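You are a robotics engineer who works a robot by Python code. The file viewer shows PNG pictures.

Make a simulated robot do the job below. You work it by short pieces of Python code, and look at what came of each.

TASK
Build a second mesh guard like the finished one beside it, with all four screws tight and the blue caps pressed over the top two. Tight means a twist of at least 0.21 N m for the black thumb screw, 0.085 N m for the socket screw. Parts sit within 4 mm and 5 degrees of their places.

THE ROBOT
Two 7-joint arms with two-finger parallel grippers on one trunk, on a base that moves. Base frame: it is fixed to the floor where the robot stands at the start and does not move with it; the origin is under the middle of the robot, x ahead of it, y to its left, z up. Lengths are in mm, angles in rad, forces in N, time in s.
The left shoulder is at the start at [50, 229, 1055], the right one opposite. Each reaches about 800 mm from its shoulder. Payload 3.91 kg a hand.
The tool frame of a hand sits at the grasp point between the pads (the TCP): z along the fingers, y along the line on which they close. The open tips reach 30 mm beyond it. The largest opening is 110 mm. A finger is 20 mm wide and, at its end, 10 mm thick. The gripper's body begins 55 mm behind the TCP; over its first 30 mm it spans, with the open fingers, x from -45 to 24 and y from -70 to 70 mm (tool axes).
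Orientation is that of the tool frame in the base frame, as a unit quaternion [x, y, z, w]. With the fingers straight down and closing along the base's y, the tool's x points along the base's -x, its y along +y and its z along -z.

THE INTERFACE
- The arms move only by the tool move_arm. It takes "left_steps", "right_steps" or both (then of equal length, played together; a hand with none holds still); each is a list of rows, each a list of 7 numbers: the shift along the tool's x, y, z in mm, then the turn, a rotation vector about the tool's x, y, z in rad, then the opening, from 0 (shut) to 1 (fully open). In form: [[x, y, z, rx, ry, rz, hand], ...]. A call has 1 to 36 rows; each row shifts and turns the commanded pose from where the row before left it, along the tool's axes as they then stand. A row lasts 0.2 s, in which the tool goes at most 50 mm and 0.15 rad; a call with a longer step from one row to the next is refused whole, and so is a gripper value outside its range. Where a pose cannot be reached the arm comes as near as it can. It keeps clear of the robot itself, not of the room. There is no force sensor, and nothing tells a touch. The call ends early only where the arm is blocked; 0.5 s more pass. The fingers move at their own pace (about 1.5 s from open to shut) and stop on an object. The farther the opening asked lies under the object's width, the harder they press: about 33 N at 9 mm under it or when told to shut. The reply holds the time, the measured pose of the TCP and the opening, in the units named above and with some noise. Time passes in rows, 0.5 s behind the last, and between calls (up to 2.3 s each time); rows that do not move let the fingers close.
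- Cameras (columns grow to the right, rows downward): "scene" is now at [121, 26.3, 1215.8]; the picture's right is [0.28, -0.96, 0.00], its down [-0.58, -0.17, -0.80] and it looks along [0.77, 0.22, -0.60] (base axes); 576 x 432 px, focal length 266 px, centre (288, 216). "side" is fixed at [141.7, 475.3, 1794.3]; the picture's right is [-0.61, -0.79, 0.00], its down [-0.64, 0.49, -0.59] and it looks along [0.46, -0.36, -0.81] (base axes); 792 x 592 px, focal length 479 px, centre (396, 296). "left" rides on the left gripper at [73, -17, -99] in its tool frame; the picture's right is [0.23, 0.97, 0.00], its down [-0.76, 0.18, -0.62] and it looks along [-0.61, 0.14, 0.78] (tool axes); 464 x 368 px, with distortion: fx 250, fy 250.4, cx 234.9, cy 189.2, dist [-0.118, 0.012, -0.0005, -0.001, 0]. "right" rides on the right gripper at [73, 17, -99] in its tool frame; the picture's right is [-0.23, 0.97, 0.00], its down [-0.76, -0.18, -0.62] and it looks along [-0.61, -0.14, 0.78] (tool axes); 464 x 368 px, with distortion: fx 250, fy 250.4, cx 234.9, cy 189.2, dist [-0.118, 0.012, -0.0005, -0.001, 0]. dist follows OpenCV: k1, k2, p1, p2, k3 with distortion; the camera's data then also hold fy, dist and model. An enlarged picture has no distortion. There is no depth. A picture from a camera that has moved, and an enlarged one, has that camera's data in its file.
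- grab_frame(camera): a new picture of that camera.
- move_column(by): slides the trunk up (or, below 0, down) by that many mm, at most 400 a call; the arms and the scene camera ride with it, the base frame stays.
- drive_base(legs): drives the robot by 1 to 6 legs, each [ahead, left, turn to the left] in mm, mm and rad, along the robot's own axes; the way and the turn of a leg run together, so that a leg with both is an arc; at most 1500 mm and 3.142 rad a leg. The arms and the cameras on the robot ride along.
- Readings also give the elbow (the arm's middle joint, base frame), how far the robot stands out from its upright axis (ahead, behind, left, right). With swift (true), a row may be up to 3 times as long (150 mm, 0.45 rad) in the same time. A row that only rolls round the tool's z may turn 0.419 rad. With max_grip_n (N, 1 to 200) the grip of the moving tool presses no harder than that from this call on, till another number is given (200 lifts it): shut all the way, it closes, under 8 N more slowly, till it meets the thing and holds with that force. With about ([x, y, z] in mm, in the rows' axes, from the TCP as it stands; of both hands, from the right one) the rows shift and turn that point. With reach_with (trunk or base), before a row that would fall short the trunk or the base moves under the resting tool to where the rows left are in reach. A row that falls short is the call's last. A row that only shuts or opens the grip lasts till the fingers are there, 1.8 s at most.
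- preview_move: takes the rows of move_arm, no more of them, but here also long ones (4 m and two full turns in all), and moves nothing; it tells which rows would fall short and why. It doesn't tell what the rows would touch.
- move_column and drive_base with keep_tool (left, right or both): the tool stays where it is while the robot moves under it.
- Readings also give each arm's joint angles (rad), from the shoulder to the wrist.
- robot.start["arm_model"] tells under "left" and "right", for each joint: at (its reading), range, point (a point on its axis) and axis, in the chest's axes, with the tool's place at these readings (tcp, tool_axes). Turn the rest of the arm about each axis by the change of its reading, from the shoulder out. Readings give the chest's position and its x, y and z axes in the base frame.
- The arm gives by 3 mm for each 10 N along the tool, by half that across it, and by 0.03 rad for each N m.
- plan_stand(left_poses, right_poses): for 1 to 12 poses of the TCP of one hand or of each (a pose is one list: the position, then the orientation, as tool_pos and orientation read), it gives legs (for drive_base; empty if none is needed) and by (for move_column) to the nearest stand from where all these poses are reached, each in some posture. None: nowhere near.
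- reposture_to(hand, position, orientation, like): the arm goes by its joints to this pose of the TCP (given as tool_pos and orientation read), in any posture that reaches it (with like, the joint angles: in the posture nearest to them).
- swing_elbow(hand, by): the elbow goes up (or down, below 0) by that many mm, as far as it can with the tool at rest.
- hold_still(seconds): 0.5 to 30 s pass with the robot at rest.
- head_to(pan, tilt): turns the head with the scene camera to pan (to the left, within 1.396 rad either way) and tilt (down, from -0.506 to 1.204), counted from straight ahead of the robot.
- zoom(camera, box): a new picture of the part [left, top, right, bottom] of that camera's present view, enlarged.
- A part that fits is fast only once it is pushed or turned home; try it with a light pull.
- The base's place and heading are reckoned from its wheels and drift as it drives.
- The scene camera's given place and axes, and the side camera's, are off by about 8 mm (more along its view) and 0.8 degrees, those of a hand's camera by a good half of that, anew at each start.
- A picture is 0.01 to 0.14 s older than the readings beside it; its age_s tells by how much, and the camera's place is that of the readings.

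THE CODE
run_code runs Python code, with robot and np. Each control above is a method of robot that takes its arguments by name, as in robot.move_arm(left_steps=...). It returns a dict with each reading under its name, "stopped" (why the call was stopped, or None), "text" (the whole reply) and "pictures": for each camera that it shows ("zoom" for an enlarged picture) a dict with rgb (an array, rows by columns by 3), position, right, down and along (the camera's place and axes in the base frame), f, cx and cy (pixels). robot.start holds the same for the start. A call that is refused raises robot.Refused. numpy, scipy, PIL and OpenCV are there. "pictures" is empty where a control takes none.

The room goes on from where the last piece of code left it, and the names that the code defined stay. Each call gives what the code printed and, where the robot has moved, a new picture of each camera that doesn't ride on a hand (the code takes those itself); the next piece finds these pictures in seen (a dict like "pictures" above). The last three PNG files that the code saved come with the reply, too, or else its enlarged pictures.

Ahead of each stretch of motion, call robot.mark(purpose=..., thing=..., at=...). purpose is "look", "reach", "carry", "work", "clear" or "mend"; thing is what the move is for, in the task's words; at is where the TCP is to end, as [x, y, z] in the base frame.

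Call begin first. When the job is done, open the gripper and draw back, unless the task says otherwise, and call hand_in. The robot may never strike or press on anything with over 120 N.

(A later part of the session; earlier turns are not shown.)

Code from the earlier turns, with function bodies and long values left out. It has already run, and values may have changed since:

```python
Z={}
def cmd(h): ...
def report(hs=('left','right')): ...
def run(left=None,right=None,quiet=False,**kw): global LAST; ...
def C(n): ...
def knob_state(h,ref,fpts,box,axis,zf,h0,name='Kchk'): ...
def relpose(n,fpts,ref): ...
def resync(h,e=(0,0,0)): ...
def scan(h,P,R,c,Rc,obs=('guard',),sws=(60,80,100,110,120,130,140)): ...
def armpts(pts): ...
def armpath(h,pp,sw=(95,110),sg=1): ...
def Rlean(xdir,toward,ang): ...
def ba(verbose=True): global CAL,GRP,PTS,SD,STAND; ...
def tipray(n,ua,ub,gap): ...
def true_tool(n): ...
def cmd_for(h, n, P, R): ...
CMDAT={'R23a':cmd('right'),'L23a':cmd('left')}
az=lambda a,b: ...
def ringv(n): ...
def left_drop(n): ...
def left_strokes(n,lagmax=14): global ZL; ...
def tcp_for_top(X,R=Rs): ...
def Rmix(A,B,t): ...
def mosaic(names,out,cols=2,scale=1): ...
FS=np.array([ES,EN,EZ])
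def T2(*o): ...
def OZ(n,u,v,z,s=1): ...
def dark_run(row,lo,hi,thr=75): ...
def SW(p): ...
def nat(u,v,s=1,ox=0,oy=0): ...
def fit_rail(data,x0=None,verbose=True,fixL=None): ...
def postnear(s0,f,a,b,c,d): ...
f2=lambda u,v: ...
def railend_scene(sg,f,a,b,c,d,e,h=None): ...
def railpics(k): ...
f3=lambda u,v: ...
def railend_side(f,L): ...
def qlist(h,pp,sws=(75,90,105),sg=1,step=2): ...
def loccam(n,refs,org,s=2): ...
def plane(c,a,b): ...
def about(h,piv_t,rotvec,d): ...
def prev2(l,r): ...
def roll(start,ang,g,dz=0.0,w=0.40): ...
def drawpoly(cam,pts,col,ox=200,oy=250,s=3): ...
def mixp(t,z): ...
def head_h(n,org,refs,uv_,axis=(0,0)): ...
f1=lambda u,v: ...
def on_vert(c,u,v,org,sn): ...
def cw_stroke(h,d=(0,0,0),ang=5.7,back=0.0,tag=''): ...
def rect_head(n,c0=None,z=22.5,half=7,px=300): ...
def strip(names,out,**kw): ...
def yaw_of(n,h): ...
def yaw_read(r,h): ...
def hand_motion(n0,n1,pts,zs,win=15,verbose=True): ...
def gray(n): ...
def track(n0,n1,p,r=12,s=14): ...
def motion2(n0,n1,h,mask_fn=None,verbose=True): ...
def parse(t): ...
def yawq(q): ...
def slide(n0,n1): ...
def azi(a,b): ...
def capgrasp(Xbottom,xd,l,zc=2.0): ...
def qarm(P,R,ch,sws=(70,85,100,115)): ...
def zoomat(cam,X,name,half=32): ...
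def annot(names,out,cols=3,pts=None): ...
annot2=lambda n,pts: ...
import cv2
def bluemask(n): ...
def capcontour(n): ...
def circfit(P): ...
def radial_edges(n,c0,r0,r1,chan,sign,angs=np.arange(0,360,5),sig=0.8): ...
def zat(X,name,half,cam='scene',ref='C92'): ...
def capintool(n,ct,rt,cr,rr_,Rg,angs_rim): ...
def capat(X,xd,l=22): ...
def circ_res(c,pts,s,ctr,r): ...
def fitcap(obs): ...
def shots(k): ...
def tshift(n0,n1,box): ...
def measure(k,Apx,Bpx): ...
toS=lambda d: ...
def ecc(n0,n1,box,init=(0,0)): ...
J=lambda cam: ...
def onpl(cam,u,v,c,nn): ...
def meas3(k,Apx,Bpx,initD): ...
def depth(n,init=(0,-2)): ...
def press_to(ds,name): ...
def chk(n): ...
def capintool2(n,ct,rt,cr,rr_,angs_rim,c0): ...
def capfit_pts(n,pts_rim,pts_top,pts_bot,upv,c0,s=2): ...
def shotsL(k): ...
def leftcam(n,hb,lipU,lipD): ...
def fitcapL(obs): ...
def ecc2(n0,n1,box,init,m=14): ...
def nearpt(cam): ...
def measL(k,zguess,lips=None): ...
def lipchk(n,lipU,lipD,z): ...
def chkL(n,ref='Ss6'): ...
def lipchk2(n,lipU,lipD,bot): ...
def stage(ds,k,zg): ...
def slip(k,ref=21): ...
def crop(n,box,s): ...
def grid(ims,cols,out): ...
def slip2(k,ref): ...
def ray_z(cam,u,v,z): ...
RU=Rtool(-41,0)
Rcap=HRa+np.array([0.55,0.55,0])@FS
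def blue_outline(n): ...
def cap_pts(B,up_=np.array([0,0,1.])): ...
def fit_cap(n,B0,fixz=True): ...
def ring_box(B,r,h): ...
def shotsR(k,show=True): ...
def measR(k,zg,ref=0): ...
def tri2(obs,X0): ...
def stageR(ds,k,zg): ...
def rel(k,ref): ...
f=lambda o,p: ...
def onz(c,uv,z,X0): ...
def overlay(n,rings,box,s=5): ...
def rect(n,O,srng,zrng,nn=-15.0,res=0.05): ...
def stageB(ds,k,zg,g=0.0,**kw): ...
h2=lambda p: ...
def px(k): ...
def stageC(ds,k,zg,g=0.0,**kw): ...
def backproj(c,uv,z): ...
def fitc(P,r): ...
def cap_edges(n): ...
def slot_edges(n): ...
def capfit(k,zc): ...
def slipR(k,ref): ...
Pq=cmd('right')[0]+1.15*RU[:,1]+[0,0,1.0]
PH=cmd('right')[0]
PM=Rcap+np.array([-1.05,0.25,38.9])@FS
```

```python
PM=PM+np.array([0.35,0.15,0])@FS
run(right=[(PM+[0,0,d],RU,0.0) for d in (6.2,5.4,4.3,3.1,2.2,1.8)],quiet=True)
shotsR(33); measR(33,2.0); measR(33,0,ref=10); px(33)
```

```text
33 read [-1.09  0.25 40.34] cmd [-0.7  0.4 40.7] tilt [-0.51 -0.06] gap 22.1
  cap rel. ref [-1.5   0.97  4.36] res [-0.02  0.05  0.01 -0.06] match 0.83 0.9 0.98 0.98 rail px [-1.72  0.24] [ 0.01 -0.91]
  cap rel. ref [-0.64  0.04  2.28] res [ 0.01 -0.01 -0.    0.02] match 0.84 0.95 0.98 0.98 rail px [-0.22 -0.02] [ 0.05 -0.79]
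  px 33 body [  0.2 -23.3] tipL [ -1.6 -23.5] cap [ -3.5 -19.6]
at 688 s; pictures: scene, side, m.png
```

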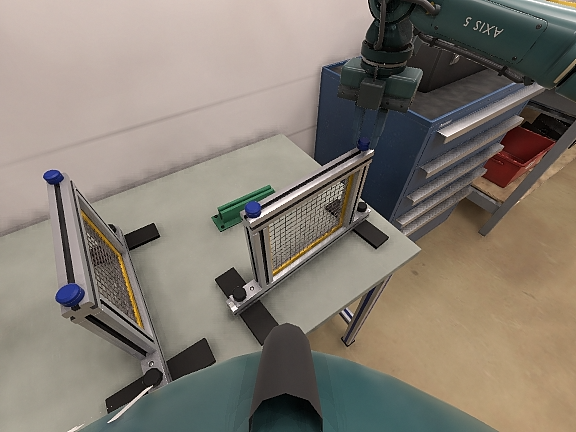

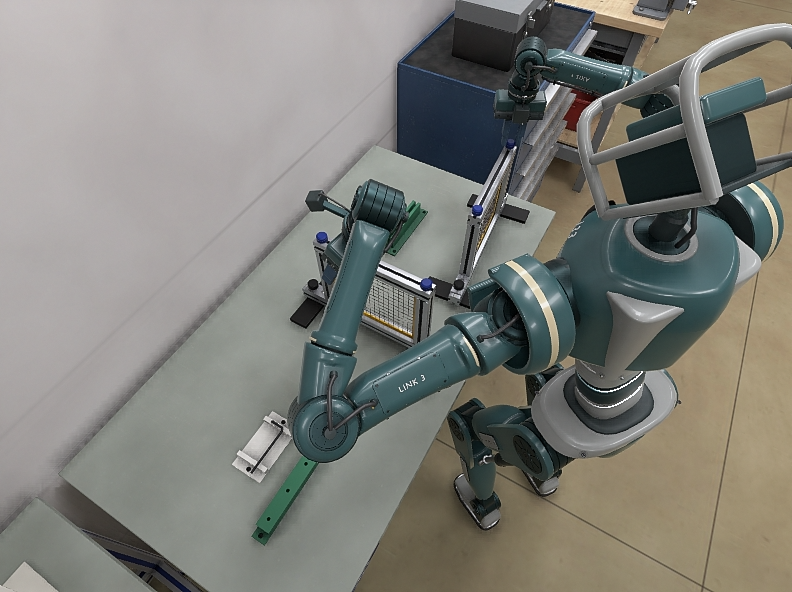

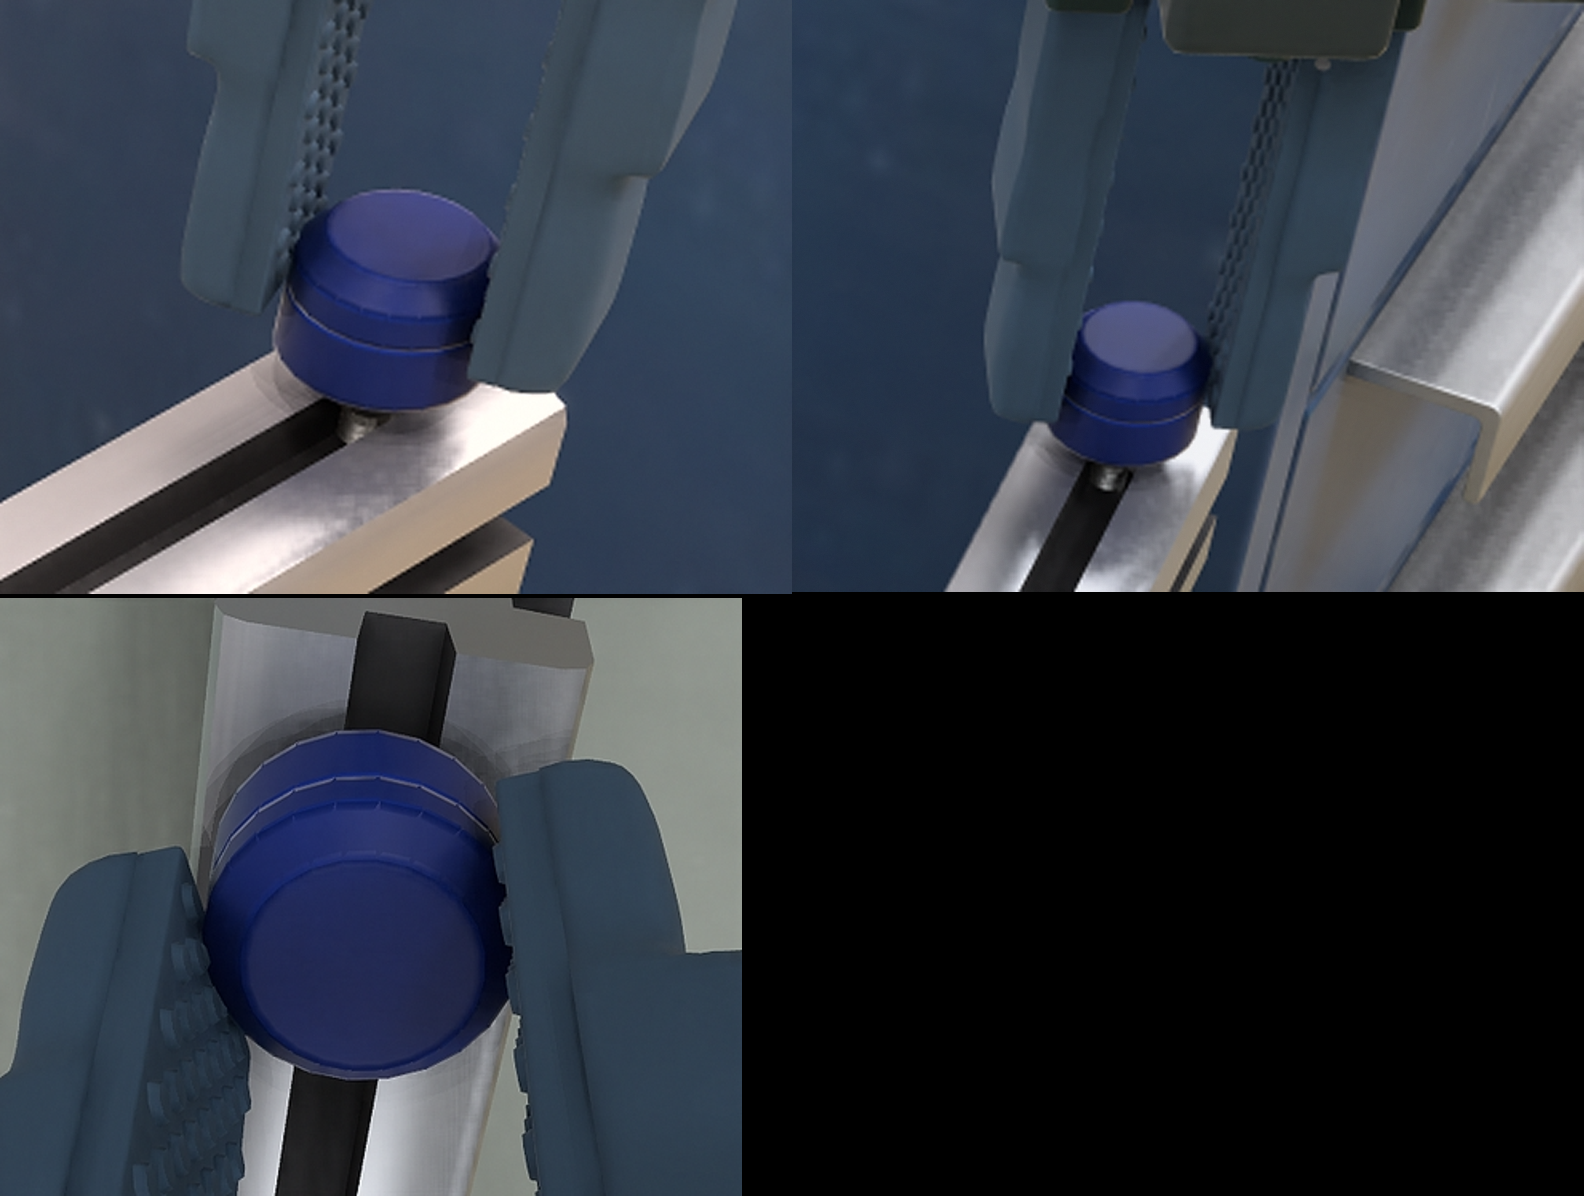

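```python
PM=PM+np.array([0.85,-0.3,0])@FS
run(right=[(PM+[0,0,d],RU,0.0) for d in (4.5,6.2,6.2,5.2,4.2,3.1,2.2,1.8)],quiet=True)
shotsR(34); measR(34,2.2); measR(34,0.3,ref=10); px(34)
```

```text
34 read [-0.99 -0.54 39.76] cmd [ 0.15  0.1  40.7 ] tilt [-0.33 -0.1 ] gap 22.1
  cap rel. ref [-0.2   0.43  4.41] res [-0.02  0.03  0.01 -0.04] match 0.81 0.9 0.98 0.98 rail px [-1.94  0.12] [ 0.   -0.91]
  cap rel. ref [ 1.   -0.43  2.25] res [-0.04  0.07  0.02 -0.09] match 0.85 0.94 0.98 0.99 rail px [-1.71  1.04] [ 0.05 -0.79]
  px 34 body [  5.8 -23.6] tipL [  5.  -23.5] cap [  5.2 -19.7]
at 690 s; pictures: scene, side, m.png
```

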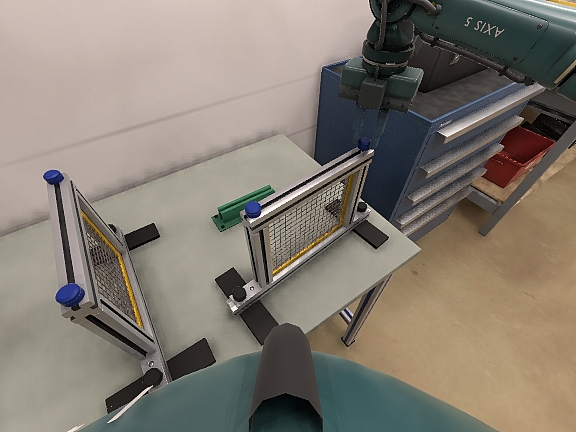

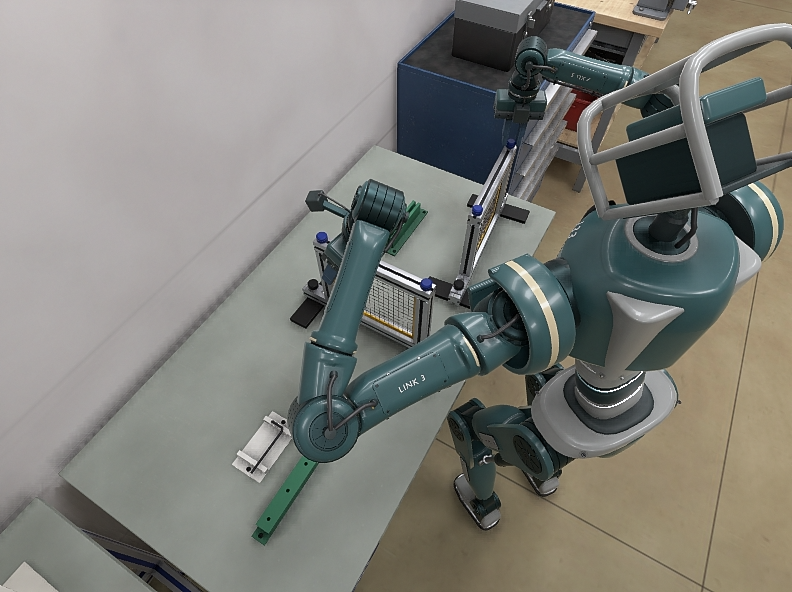

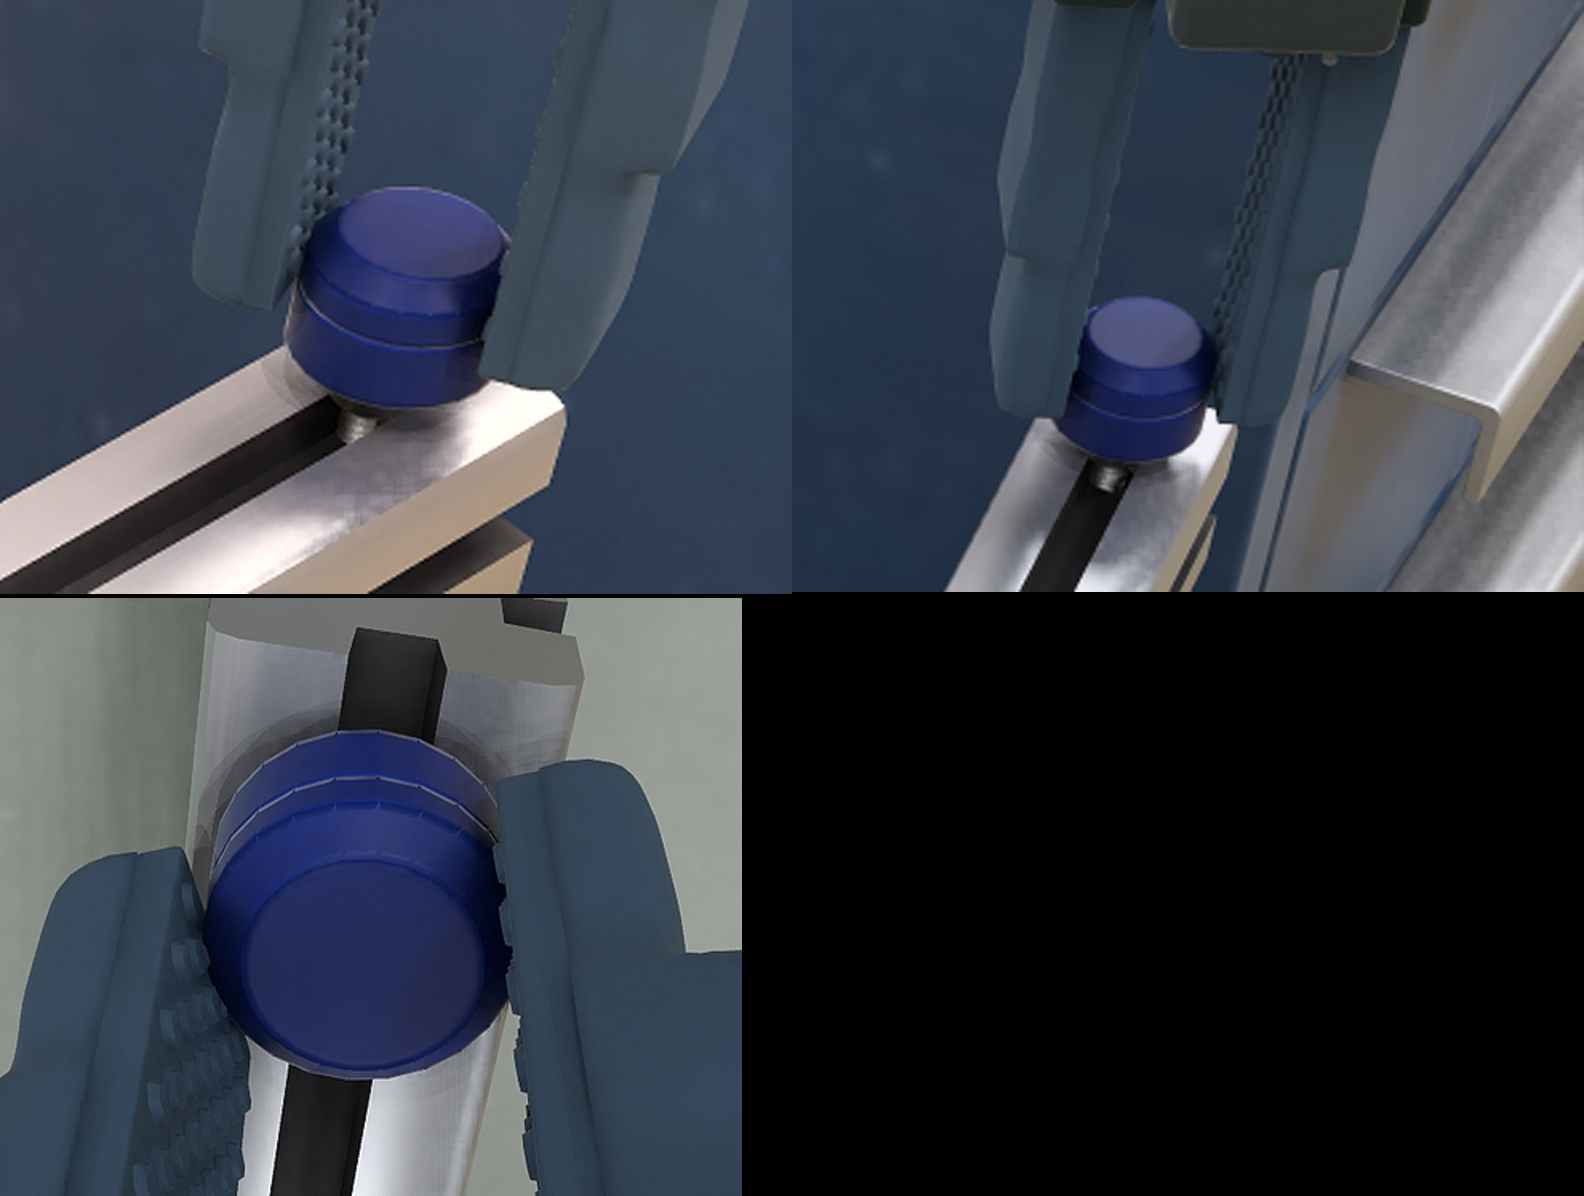

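```python
def capfit2(k,h0):
    n='Rr%d'%k; c=dict(C(n)); fr,re=cap_edges(n); L,Rr_=slot_edges(n)
    Pt,Rt=true_tool(n)
    # hand height from the side camera
    hb=ecc2('Sr0','Sr%d'%k,(185,380,255,452),(0,-10),m=30)[0][1]
    zt=Rcap[2]+35.0-hb/5.4
    c['position']=np.array(c['position'])+[0,0,zt-Pt[2]]
    q=lambda X:(X-Rcap)@FS.T
    nl=np.median(q(backproj(c,L,Rcap[2]))[:,1]); nr=np.median(q(backproj(c,Rr_,Rcap[2]))[:,1]); n0=(nl+nr)/2
    g=cv2.GaussianBlur(Z[n]['rgb'].astype(np.float32).mean(2),(0,0),0.8); E=[]
    for u in range(232,262,2):
        d=np.gradient(g[:70,u]); i=2+np.argmin(d[2:60]); E.append((u,i+0.5*(d[i-1]-d[i+1])/(d[i-1]-2*d[i]+d[i+1])))
    s0=np.median(q(backproj(c,np.array(E),Rcap[2]))[:,0])-15
    b=fitc(q(backproj(c,fr,Rcap[2]+h0+0.6)),11.9); t=fitc(q(backproj(c,re,Rcap[2]+h0+11.3)),11.9)
    print('%3d h %.1f hand %.1f  bottom s %.2f n %.2f   shoulder s %.2f n %.2f'%(k,h0,zt-Rcap[2],b[0]-s0,b[1]-n0,t[0]-s0,t[1]-n0))
for k,h in [(0,1.4),(3,3.05),(5,0.3),(10,3.25),(11,2.0),(13,0.4),(22,3.55),(23,2.0),(26,0.2),(31,1.45),(33,5.65),(34,5.65)]: capfit2(k,h)
```

```text
0 h 1.4 hand 35.0  bottom s -2.84 n -0.01   shoulder s -2.92 n -0.40
  3 h 3.0 hand 36.1  bottom s -3.58 n 0.27   shoulder s -3.54 n -0.04
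  5 h 0.3 hand 33.6  bottom s -2.88 n -0.15   shoulder s -2.84 n -0.50
 10 h 3.2 hand 35.2  bottom s -3.26 n 0.53   shoulder s -3.11 n 0.15
 11 h 2.0 hand 34.1  bottom s -2.86 n 0.03   shoulder s -2.76 n -0.32
 13 h 0.4 hand 31.6  bottom s -2.67 n 0.10   shoulder s -2.62 n -0.22
 22 h 3.5 hand 37.6  bottom s -3.16 n -0.06   shoulder s -3.33 n -0.60
 23 h 2.0 hand 35.7  bottom s -2.97 n 0.10   shoulder s -3.06 n -0.39
 26 h 0.2 hand 32.1  bottom s -2.83 n 0.08   shoulder s -3.01 n -0.29
 31 h 1.4 hand 35.7  bottom s -2.75 n 0.23   shoulder s -2.73 n -0.24
 33 h 5.7 hand 39.6  bottom s -3.74 n 0.63   shoulder s -3.65 n 0.11
 34 h 5.7 hand 40.2  bottom s -2.42 n 0.14   shoulder s -2.46 n -0.44
at 690 s; pictures: none, as the robot has not moved
```

```python
dS=np.array([-0.62,0.17,0])@FS
run(right=[(PM+dS*f+[0,0,d],RU,0.0) for f,d in ((0,3.2),(0.3,3.7),(0.65,3.6),(1,3.4),(1,3.1),(1,2.5),(1,2.0))],quiet=True)
PM=PM+dS
shotsR(35); x=measR(35,3.0); px(35); capfit2(35,1.35+x[2])
```

```text
35 read [-1.02 -0.5  39.81] cmd [-0.47  0.27 40.9 ] tilt [-0.3 -0. ] gap 22.1
  cap rel. ref [0.27 0.53 4.15] res [-0.04  0.09  0.02 -0.1 ] match 0.82 0.9 0.98 0.98 rail px [-1.95 -0.01] [ 0.   -0.91]
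  px 35 body [  4.9 -23.6] tipL [  4.8 -23.5] cap [  4.4 -19.7]
 35 h 5.5 hand 40.2  bottom s -2.51 n 0.14   shoulder s -2.58 n -0.46
at 691 s; pictures: scene, side, m.png
```

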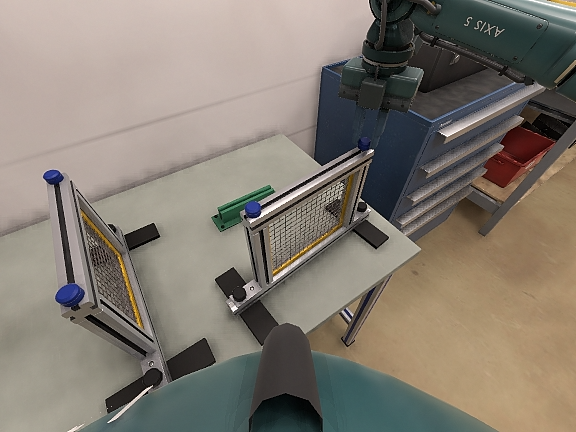

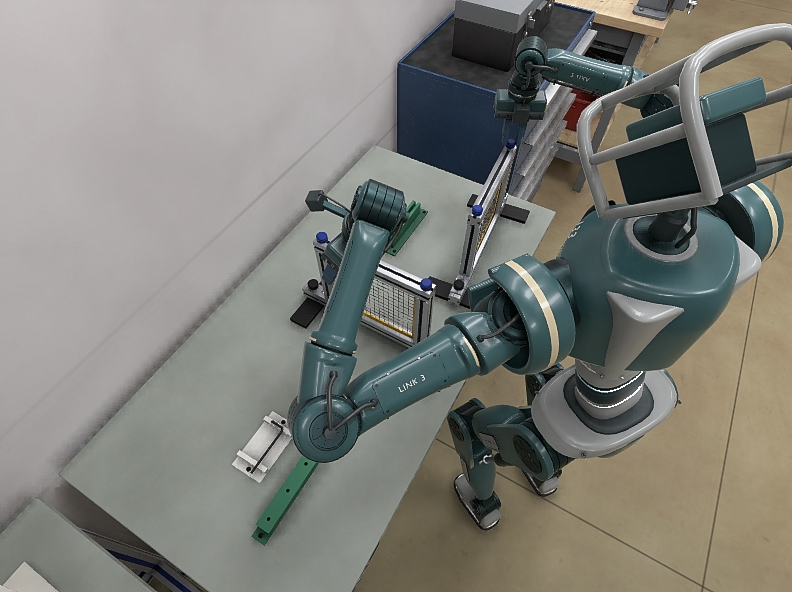

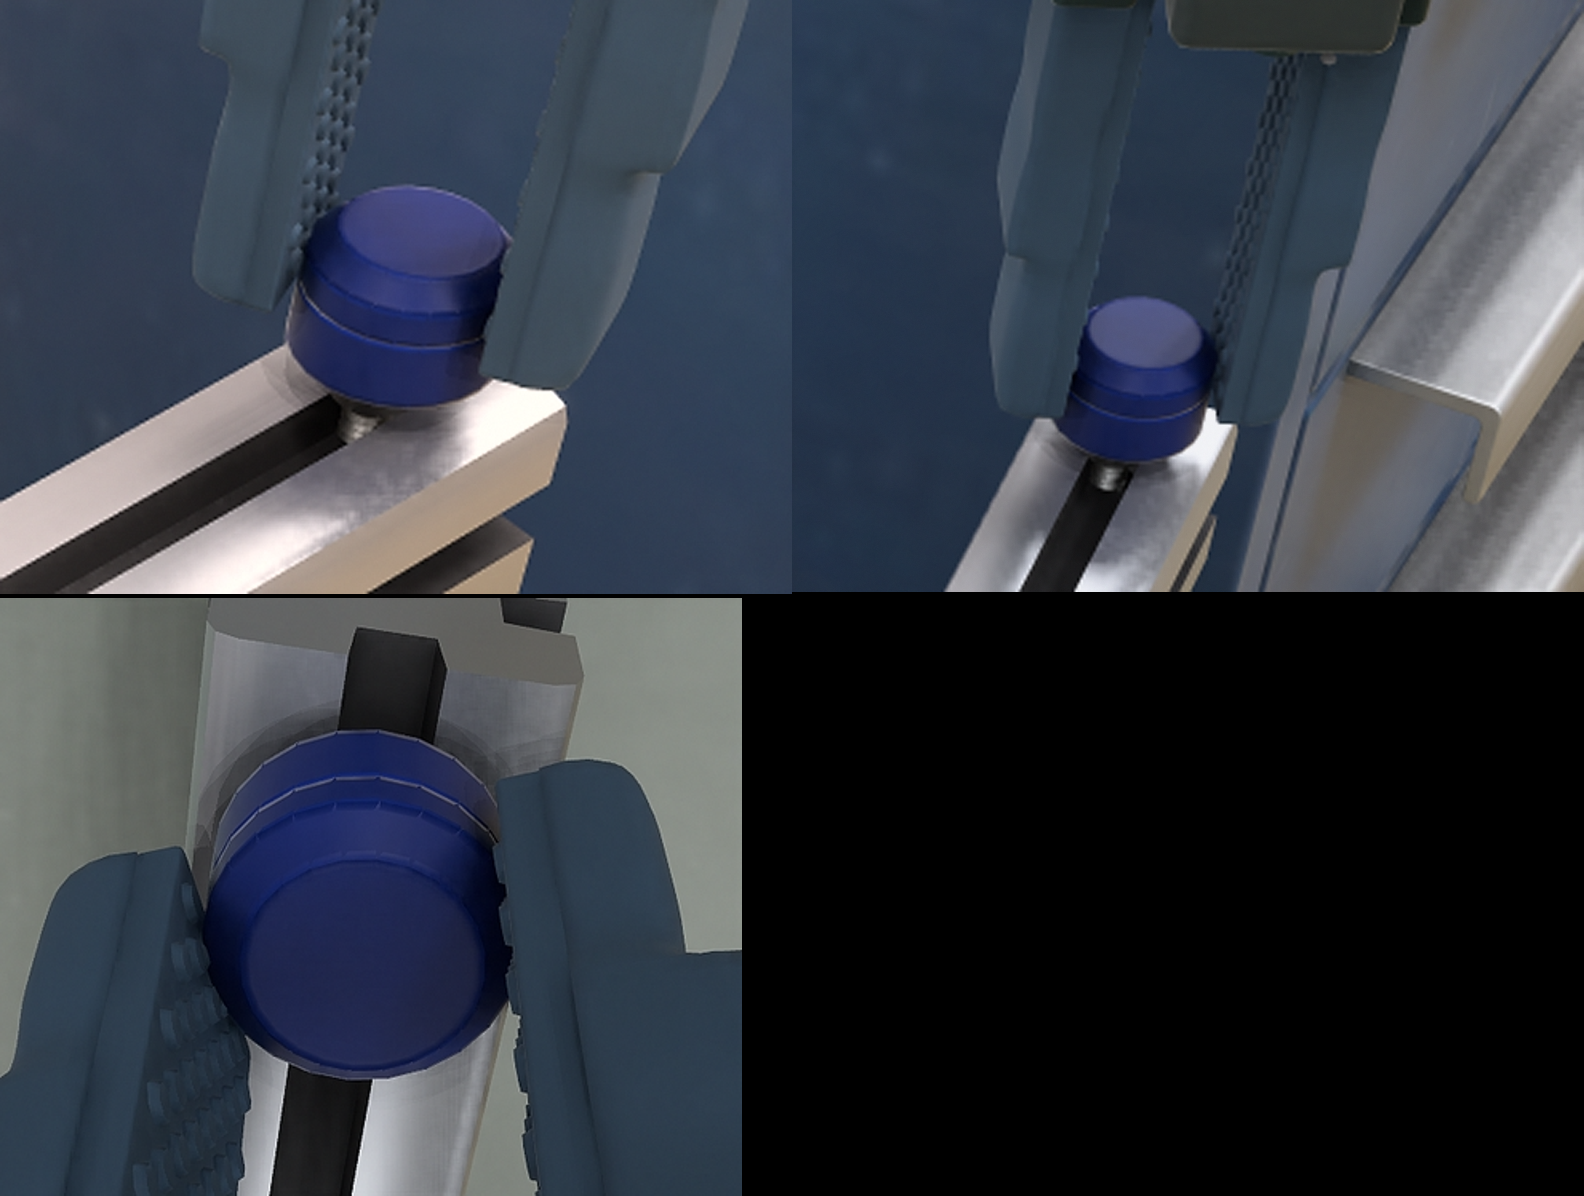

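```python
run(right=[(PM+[0,0,d],RU,0.0) for d in (4.5,6.4,6.4,5.6,5.1)],quiet=True)
shotsR(36); x=measR(36,5.4); px(36); capfit2(36,1.35+x[2])
```

```text
36 read [ 0.28  0.37 41.57] cmd [-0.47  0.27 44.  ] tilt [-0.42  0.05] gap 22.1
  cap rel. ref [0.05 0.67 5.2 ] res [-0.05  0.09  0.02 -0.11] match 0.82 0.9 0.97 0.97 rail px [-1.5  -0.34] [ 0.   -0.91]
  px 36 body [  4.1 -23.7] tipL [  5.2 -23.5] cap [ 18.5 -19.6]
 36 h 6.6 hand 41.1  bottom s -2.92 n 0.21   shoulder s -2.95 n -0.41
at 692 s; pictures: scene, side, m.png
```

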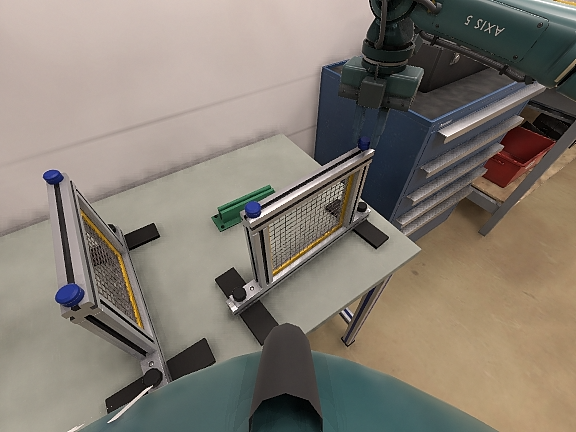

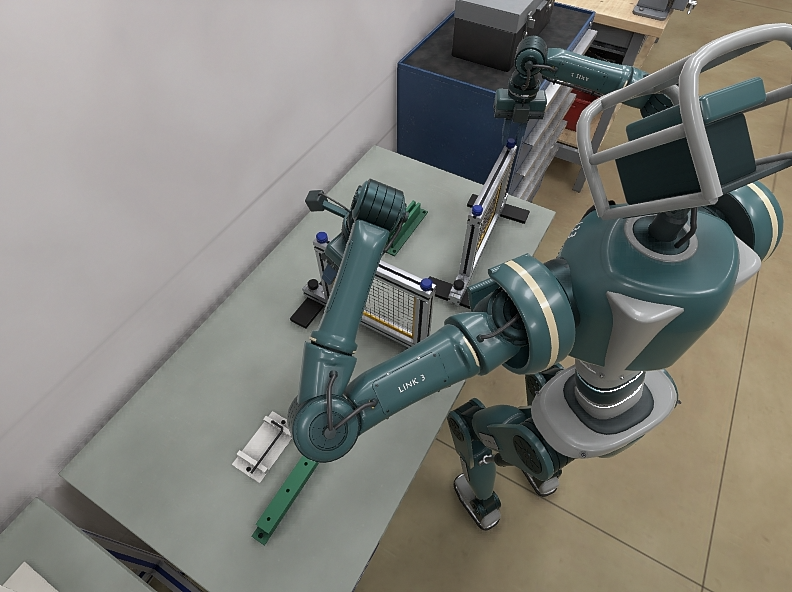

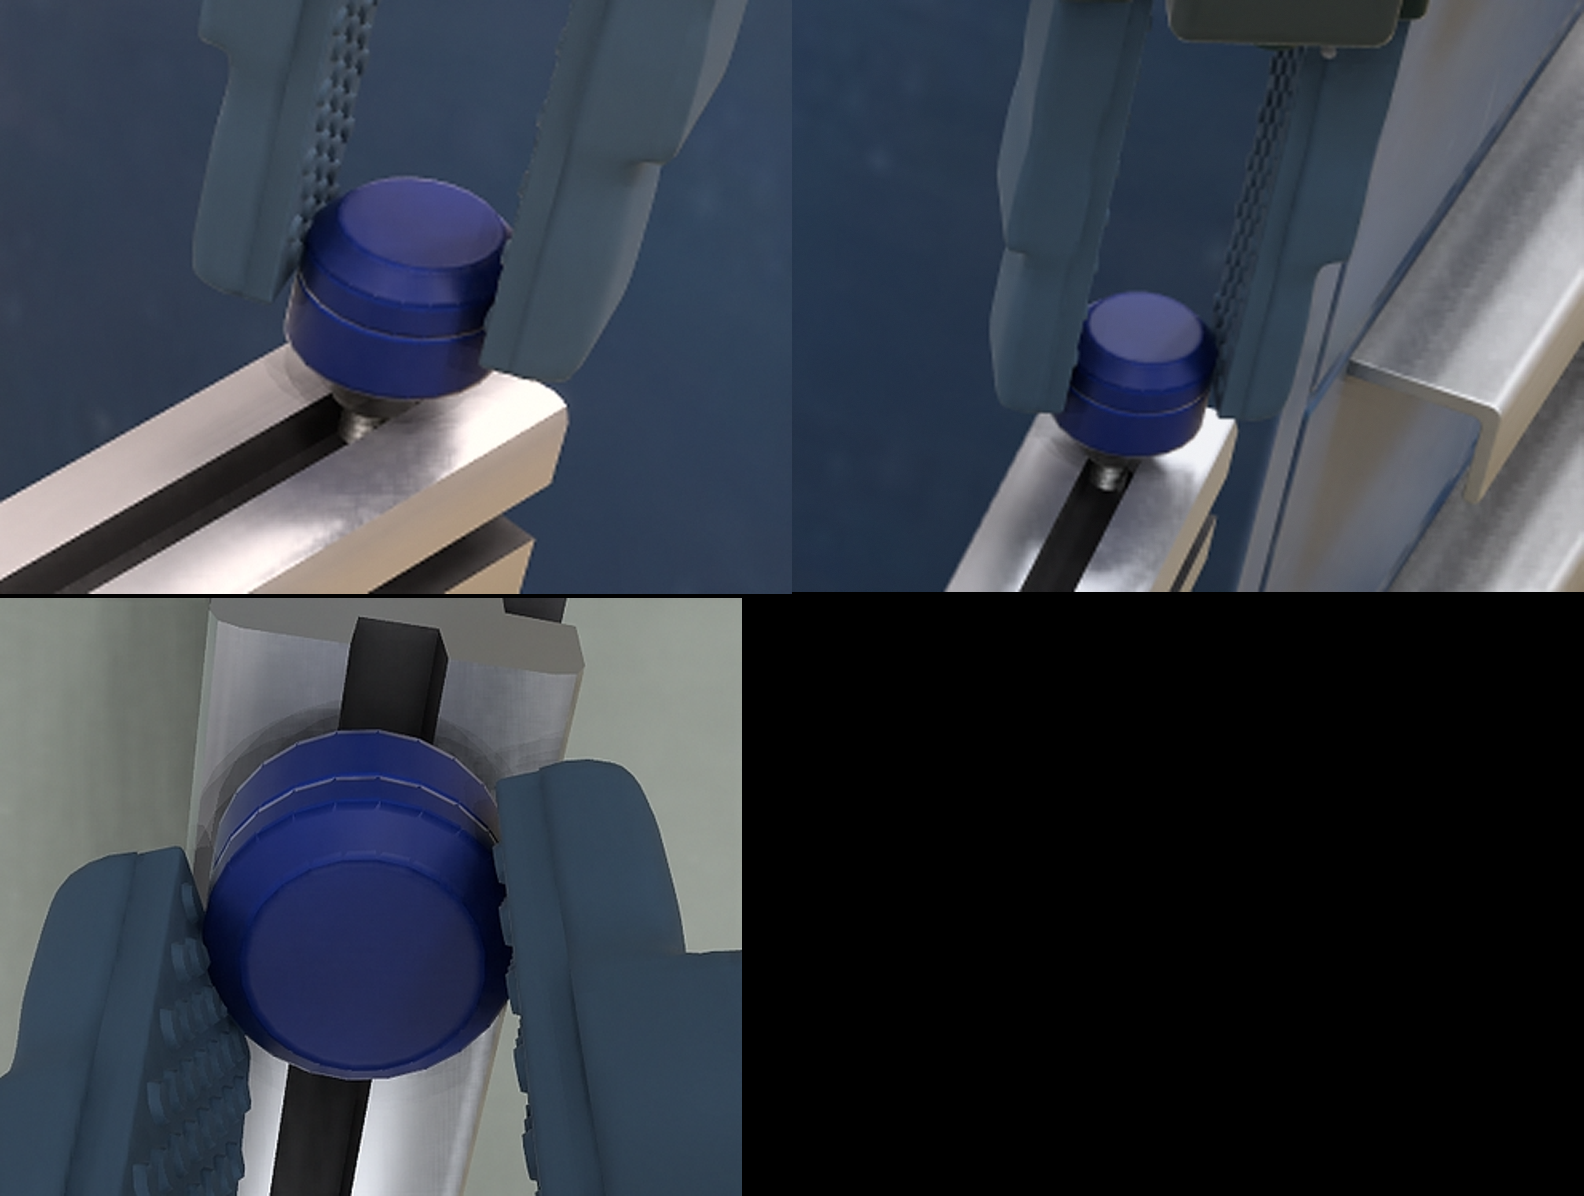

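```python
import inspect
print('cmd rel', FS@(cmd('right')[0]-Rcap), 'PM', FS@(PM-Rcap))
robot.mark(purpose='work',thing='blue cap onto the right socket screw',at=[float(v) for v in PM+[0,0,-4.3]])
PM=PM+np.array([-0.12,0.07,0])@FS
bias=np.zeros(3)
x=stageC([4.8,4.3,3.1,2.2,1.8],37,2.1)
capfit2(37,1.35+x[2])
```

```text
cmd rel [-0.47  0.27 44.  ] PM [-0.47  0.27 38.9 ]
37 read [-2.09 -0.99 36.74] cmd [-0.59  0.34 40.7 ] tilt [-0.31  0.2 ] gap 22.1
  cap rel. ref [-0.76  0.62  1.86] res [-0.05  0.1   0.03 -0.12] match 0.83 0.91 0.98 0.99 rail px [-1.78  0.06] [ 0.01 -0.9 ]
  px 37 body [ -0.2 -11.2] tipL [ -0.9 -11.6] cap [-3.2 -8.4]
 37 h 3.2 hand 37.2  bottom s -3.50 n 0.23   shoulder s -3.36 n -0.30
at 694 s; pictures: scene, side, m.png
```

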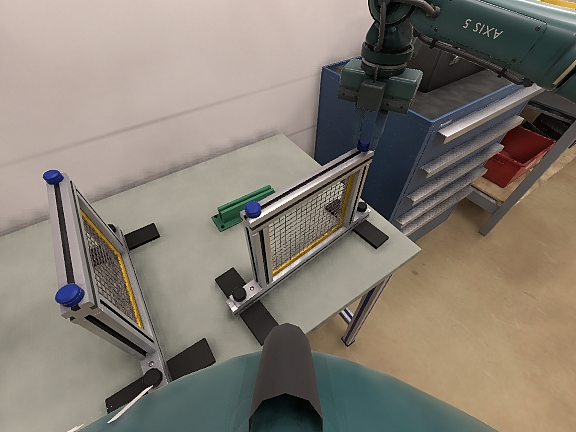

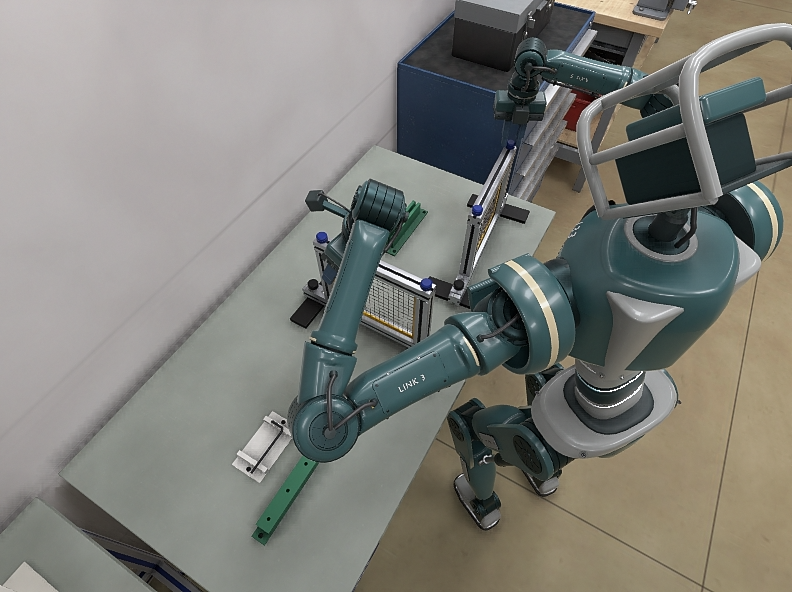

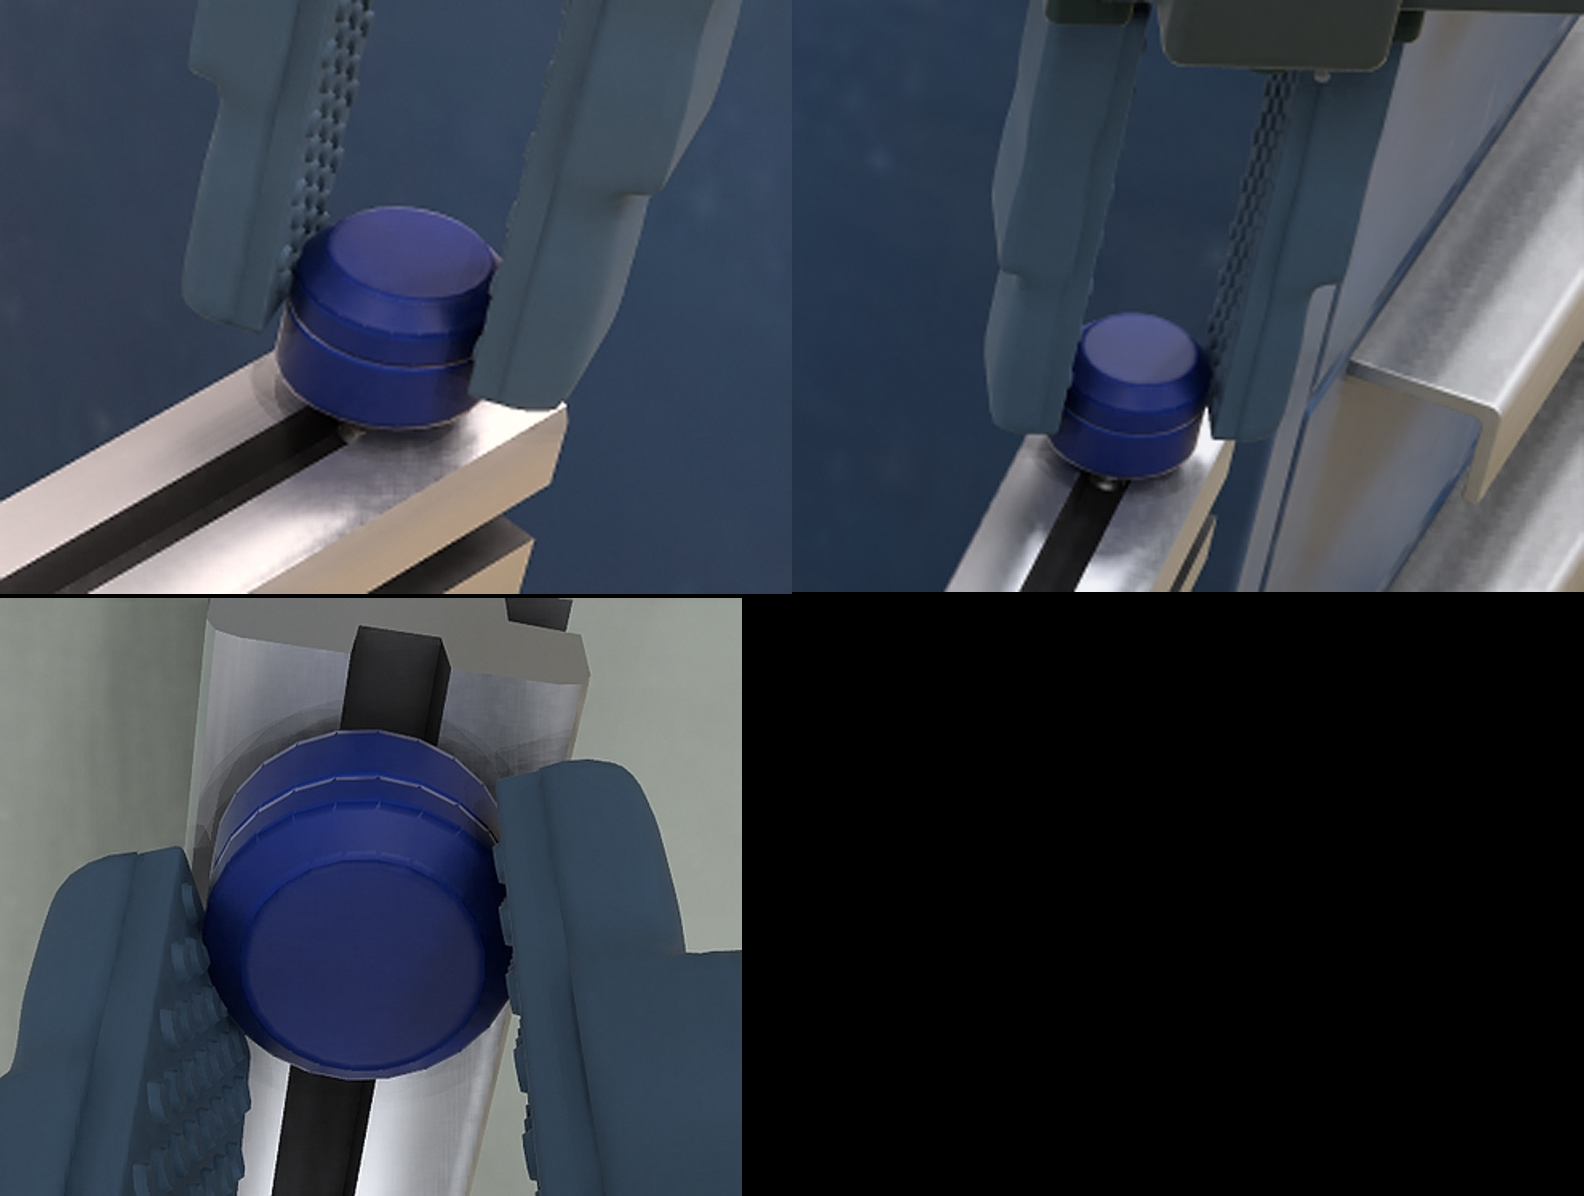

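```python
import io,contextlib
for k in range(0,38):
    if 'Rr%d'%k not in Z: continue
    c=CMDAT.get('Rr%d'%k)
    best=None
    for zg in (-1.2,0.4,2,4.3):
        try:
            buf=io.StringIO()
            with contextlib.redirect_stdout(buf): x=measR(k,zg)
            t=buf.getvalue(); m=t.split('match')[1].split()[:2]; sc=float(m[0])+float(m[1])
            if best is None or sc>best[0]: best=(sc,x)
        except Exception as e: pass
    print(k,'cmd',(FS@(c[0]-Rcap)).round(2) if c is not None else None,'cap',None if best is None else (best[1].round(2),round(best[0],2)))
```

```text
0 cmd [ 1.03 -0.73 38.  ] cap (array([ 0.,  0., -0.]), 2.0)
1 cmd [ 1.03 -0.73 52.  ] cap (array([1.38, 0.51, 5.13]), 0.43)
2 cmd [-0.67  0.22 44.8 ] cap (array([-0.8 ,  1.48,  5.97]), 1.91)
3 cmd [-0.67  0.02 40.2 ] cap (array([-0.83,  0.24,  1.66]), 1.91)
4 cmd [-0.67  0.02 30.6 ] cap (array([-0.38, -0.16, -1.05]), 1.89)
5 cmd [-0.67  0.02 26.4 ] cap (array([-0.31, -0.09, -1.13]), 1.87)
6 cmd [-0.67  0.02 36.8 ] cap (array([-0.16,  0.39, -0.08]), 1.65)
7 cmd [-0.6  -0.17 36.8 ] cap (array([-0.26,  0.6 , -0.2 ]), 1.71)
8 cmd [-0.6  -0.17 37.8 ] cap (array([-0.15,  0.6 ,  0.21]), 1.71)
9 cmd [-0.67  0.02 43.8 ] cap (array([-0.09,  0.56,  6.83]), 1.14)
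10 cmd [-1.27  0.32 38.6 ] cap (array([-0.62,  0.95,  1.86]), 1.71)
11 cmd [-1.55  0.68 32.7 ] cap (array([-0.92,  0.34,  0.97]), 1.73)
12 cmd [-1.12  1.54 29.1 ] cap (array([-0.44,  0.47,  0.62]), 1.72)
13 cmd [-1.05  1.52 25.8 ] cap (array([-0.69,  0.47, -0.98]), 1.68)
14 cmd [-1.22  0.62 34.  ] cap (array([-0.63,  0.47, -0.92]), 1.71)
15 cmd [-1.22  0.62 36.2 ] cap (array([-0.43,  0.71, -1.51]), 1.6)
16 cmd [-0.61  0.42 36.8 ] cap (array([-0.49,  0.76, -1.54]), 1.71)
17 cmd [-0.61  0.42 38.3 ] cap (array([-1.15,  1.02, -0.64]), 1.71)
18 cmd [-0.61  0.42 39.  ] cap (array([-0.07,  0.9 ,  0.11]), 1.65)
19 cmd [ 0.   0.2 37.8] cap (array([-0.11,  0.41, -0.13]), 1.66)
20 cmd [ 0.22 -0.36 37.8 ] cap (array([ 0.25,  0.76, -0.6 ]), 1.73)
21 cmd [-0.58 -0.26 44.4 ] cap (array([-1.4 ,  0.53,  6.21]), 1.71)
22 cmd [ 0.12  0.24 40.  ] cap (array([0.11, 0.54, 2.12]), 1.72)
23 cmd [-0.28  1.31 33.5 ] cap (array([-0.35,  0.51,  0.54]), 1.74)
24 cmd [-0.28  1.77 29.6 ] cap (array([-0.4 ,  0.5 ,  0.57]), 1.75)
25 cmd [-0.28  1.93 26.4 ] cap (array([-0.2 ,  0.12,  0.3 ]), 1.86)
26 cmd [-0.28  2.53 24.4 ] cap (array([-0.34,  0.51, -1.33]), 1.69)
27 cmd [-0.28  1.11 36.6 ] cap (array([-0.18,  0.54, -1.31]), 1.56)
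28 cmd [ 0.13  0.04 37.6 ] cap (array([-0.73,  0.46, -0.96]), 1.62)
29 cmd [ 0.13  0.04 37.6 ] cap (array([-0.39,  0.57, -1.27]), 1.72)
30 cmd [ 0.13  0.04 38.4 ] cap (array([-0.19,  0.62, -1.41]), 1.72)
31 cmd [ 0.13  0.04 39.3 ] cap (array([-0.41,  0.61,  0.09]), 1.73)
32 cmd [-1.05  0.25 45.5 ] cap (array([-1.59,  0.81,  7.05]), 1.72)
33 cmd [-0.7  0.4 40.7] cap (array([-1.5 ,  0.97,  4.36]), 1.73)
34 cmd [ 0.15  0.1  40.7 ] cap (array([-0.2 ,  0.43,  4.41]), 1.71)
35 cmd [-0.47  0.27 40.9 ] cap (array([0.27, 0.53, 4.15]), 1.72)
36 cmd [-0.47  0.27 44.  ] cap (array([0.05, 0.67, 5.2 ]), 1.72)
37 cmd [-0.59  0.34 40.7 ] cap (array([-0.76,  0.62,  1.86]), 1.74)
at 694 s; pictures: none, as the robot has not moved
```

```python
PM=PM+np.array([0.1,0.1,0])@FS
bias=np.array([0.0,0.11,0])@FS
x=stageC([0.5,-2,-4.5,-7,-9.3],38,0.55)
```

```text
38 read [-1.36 -0.6  34.87] cmd [-0.49  1.46 29.6 ] tilt [-0.57  0.04] gap 22.1
  cap rel. ref [-0.15  0.53 -1.14] res [-0.02  0.03  0.01 -0.04] match 0.83 0.91 0.98 0.99 rail px [-4.26 -0.05] [-0.03 -0.99]
  px 38 body [-2.9  7.6] tipL [-2.6  2.1] cap [-5.3  5.1]
at 695 s; pictures: scene, side, m.png
```

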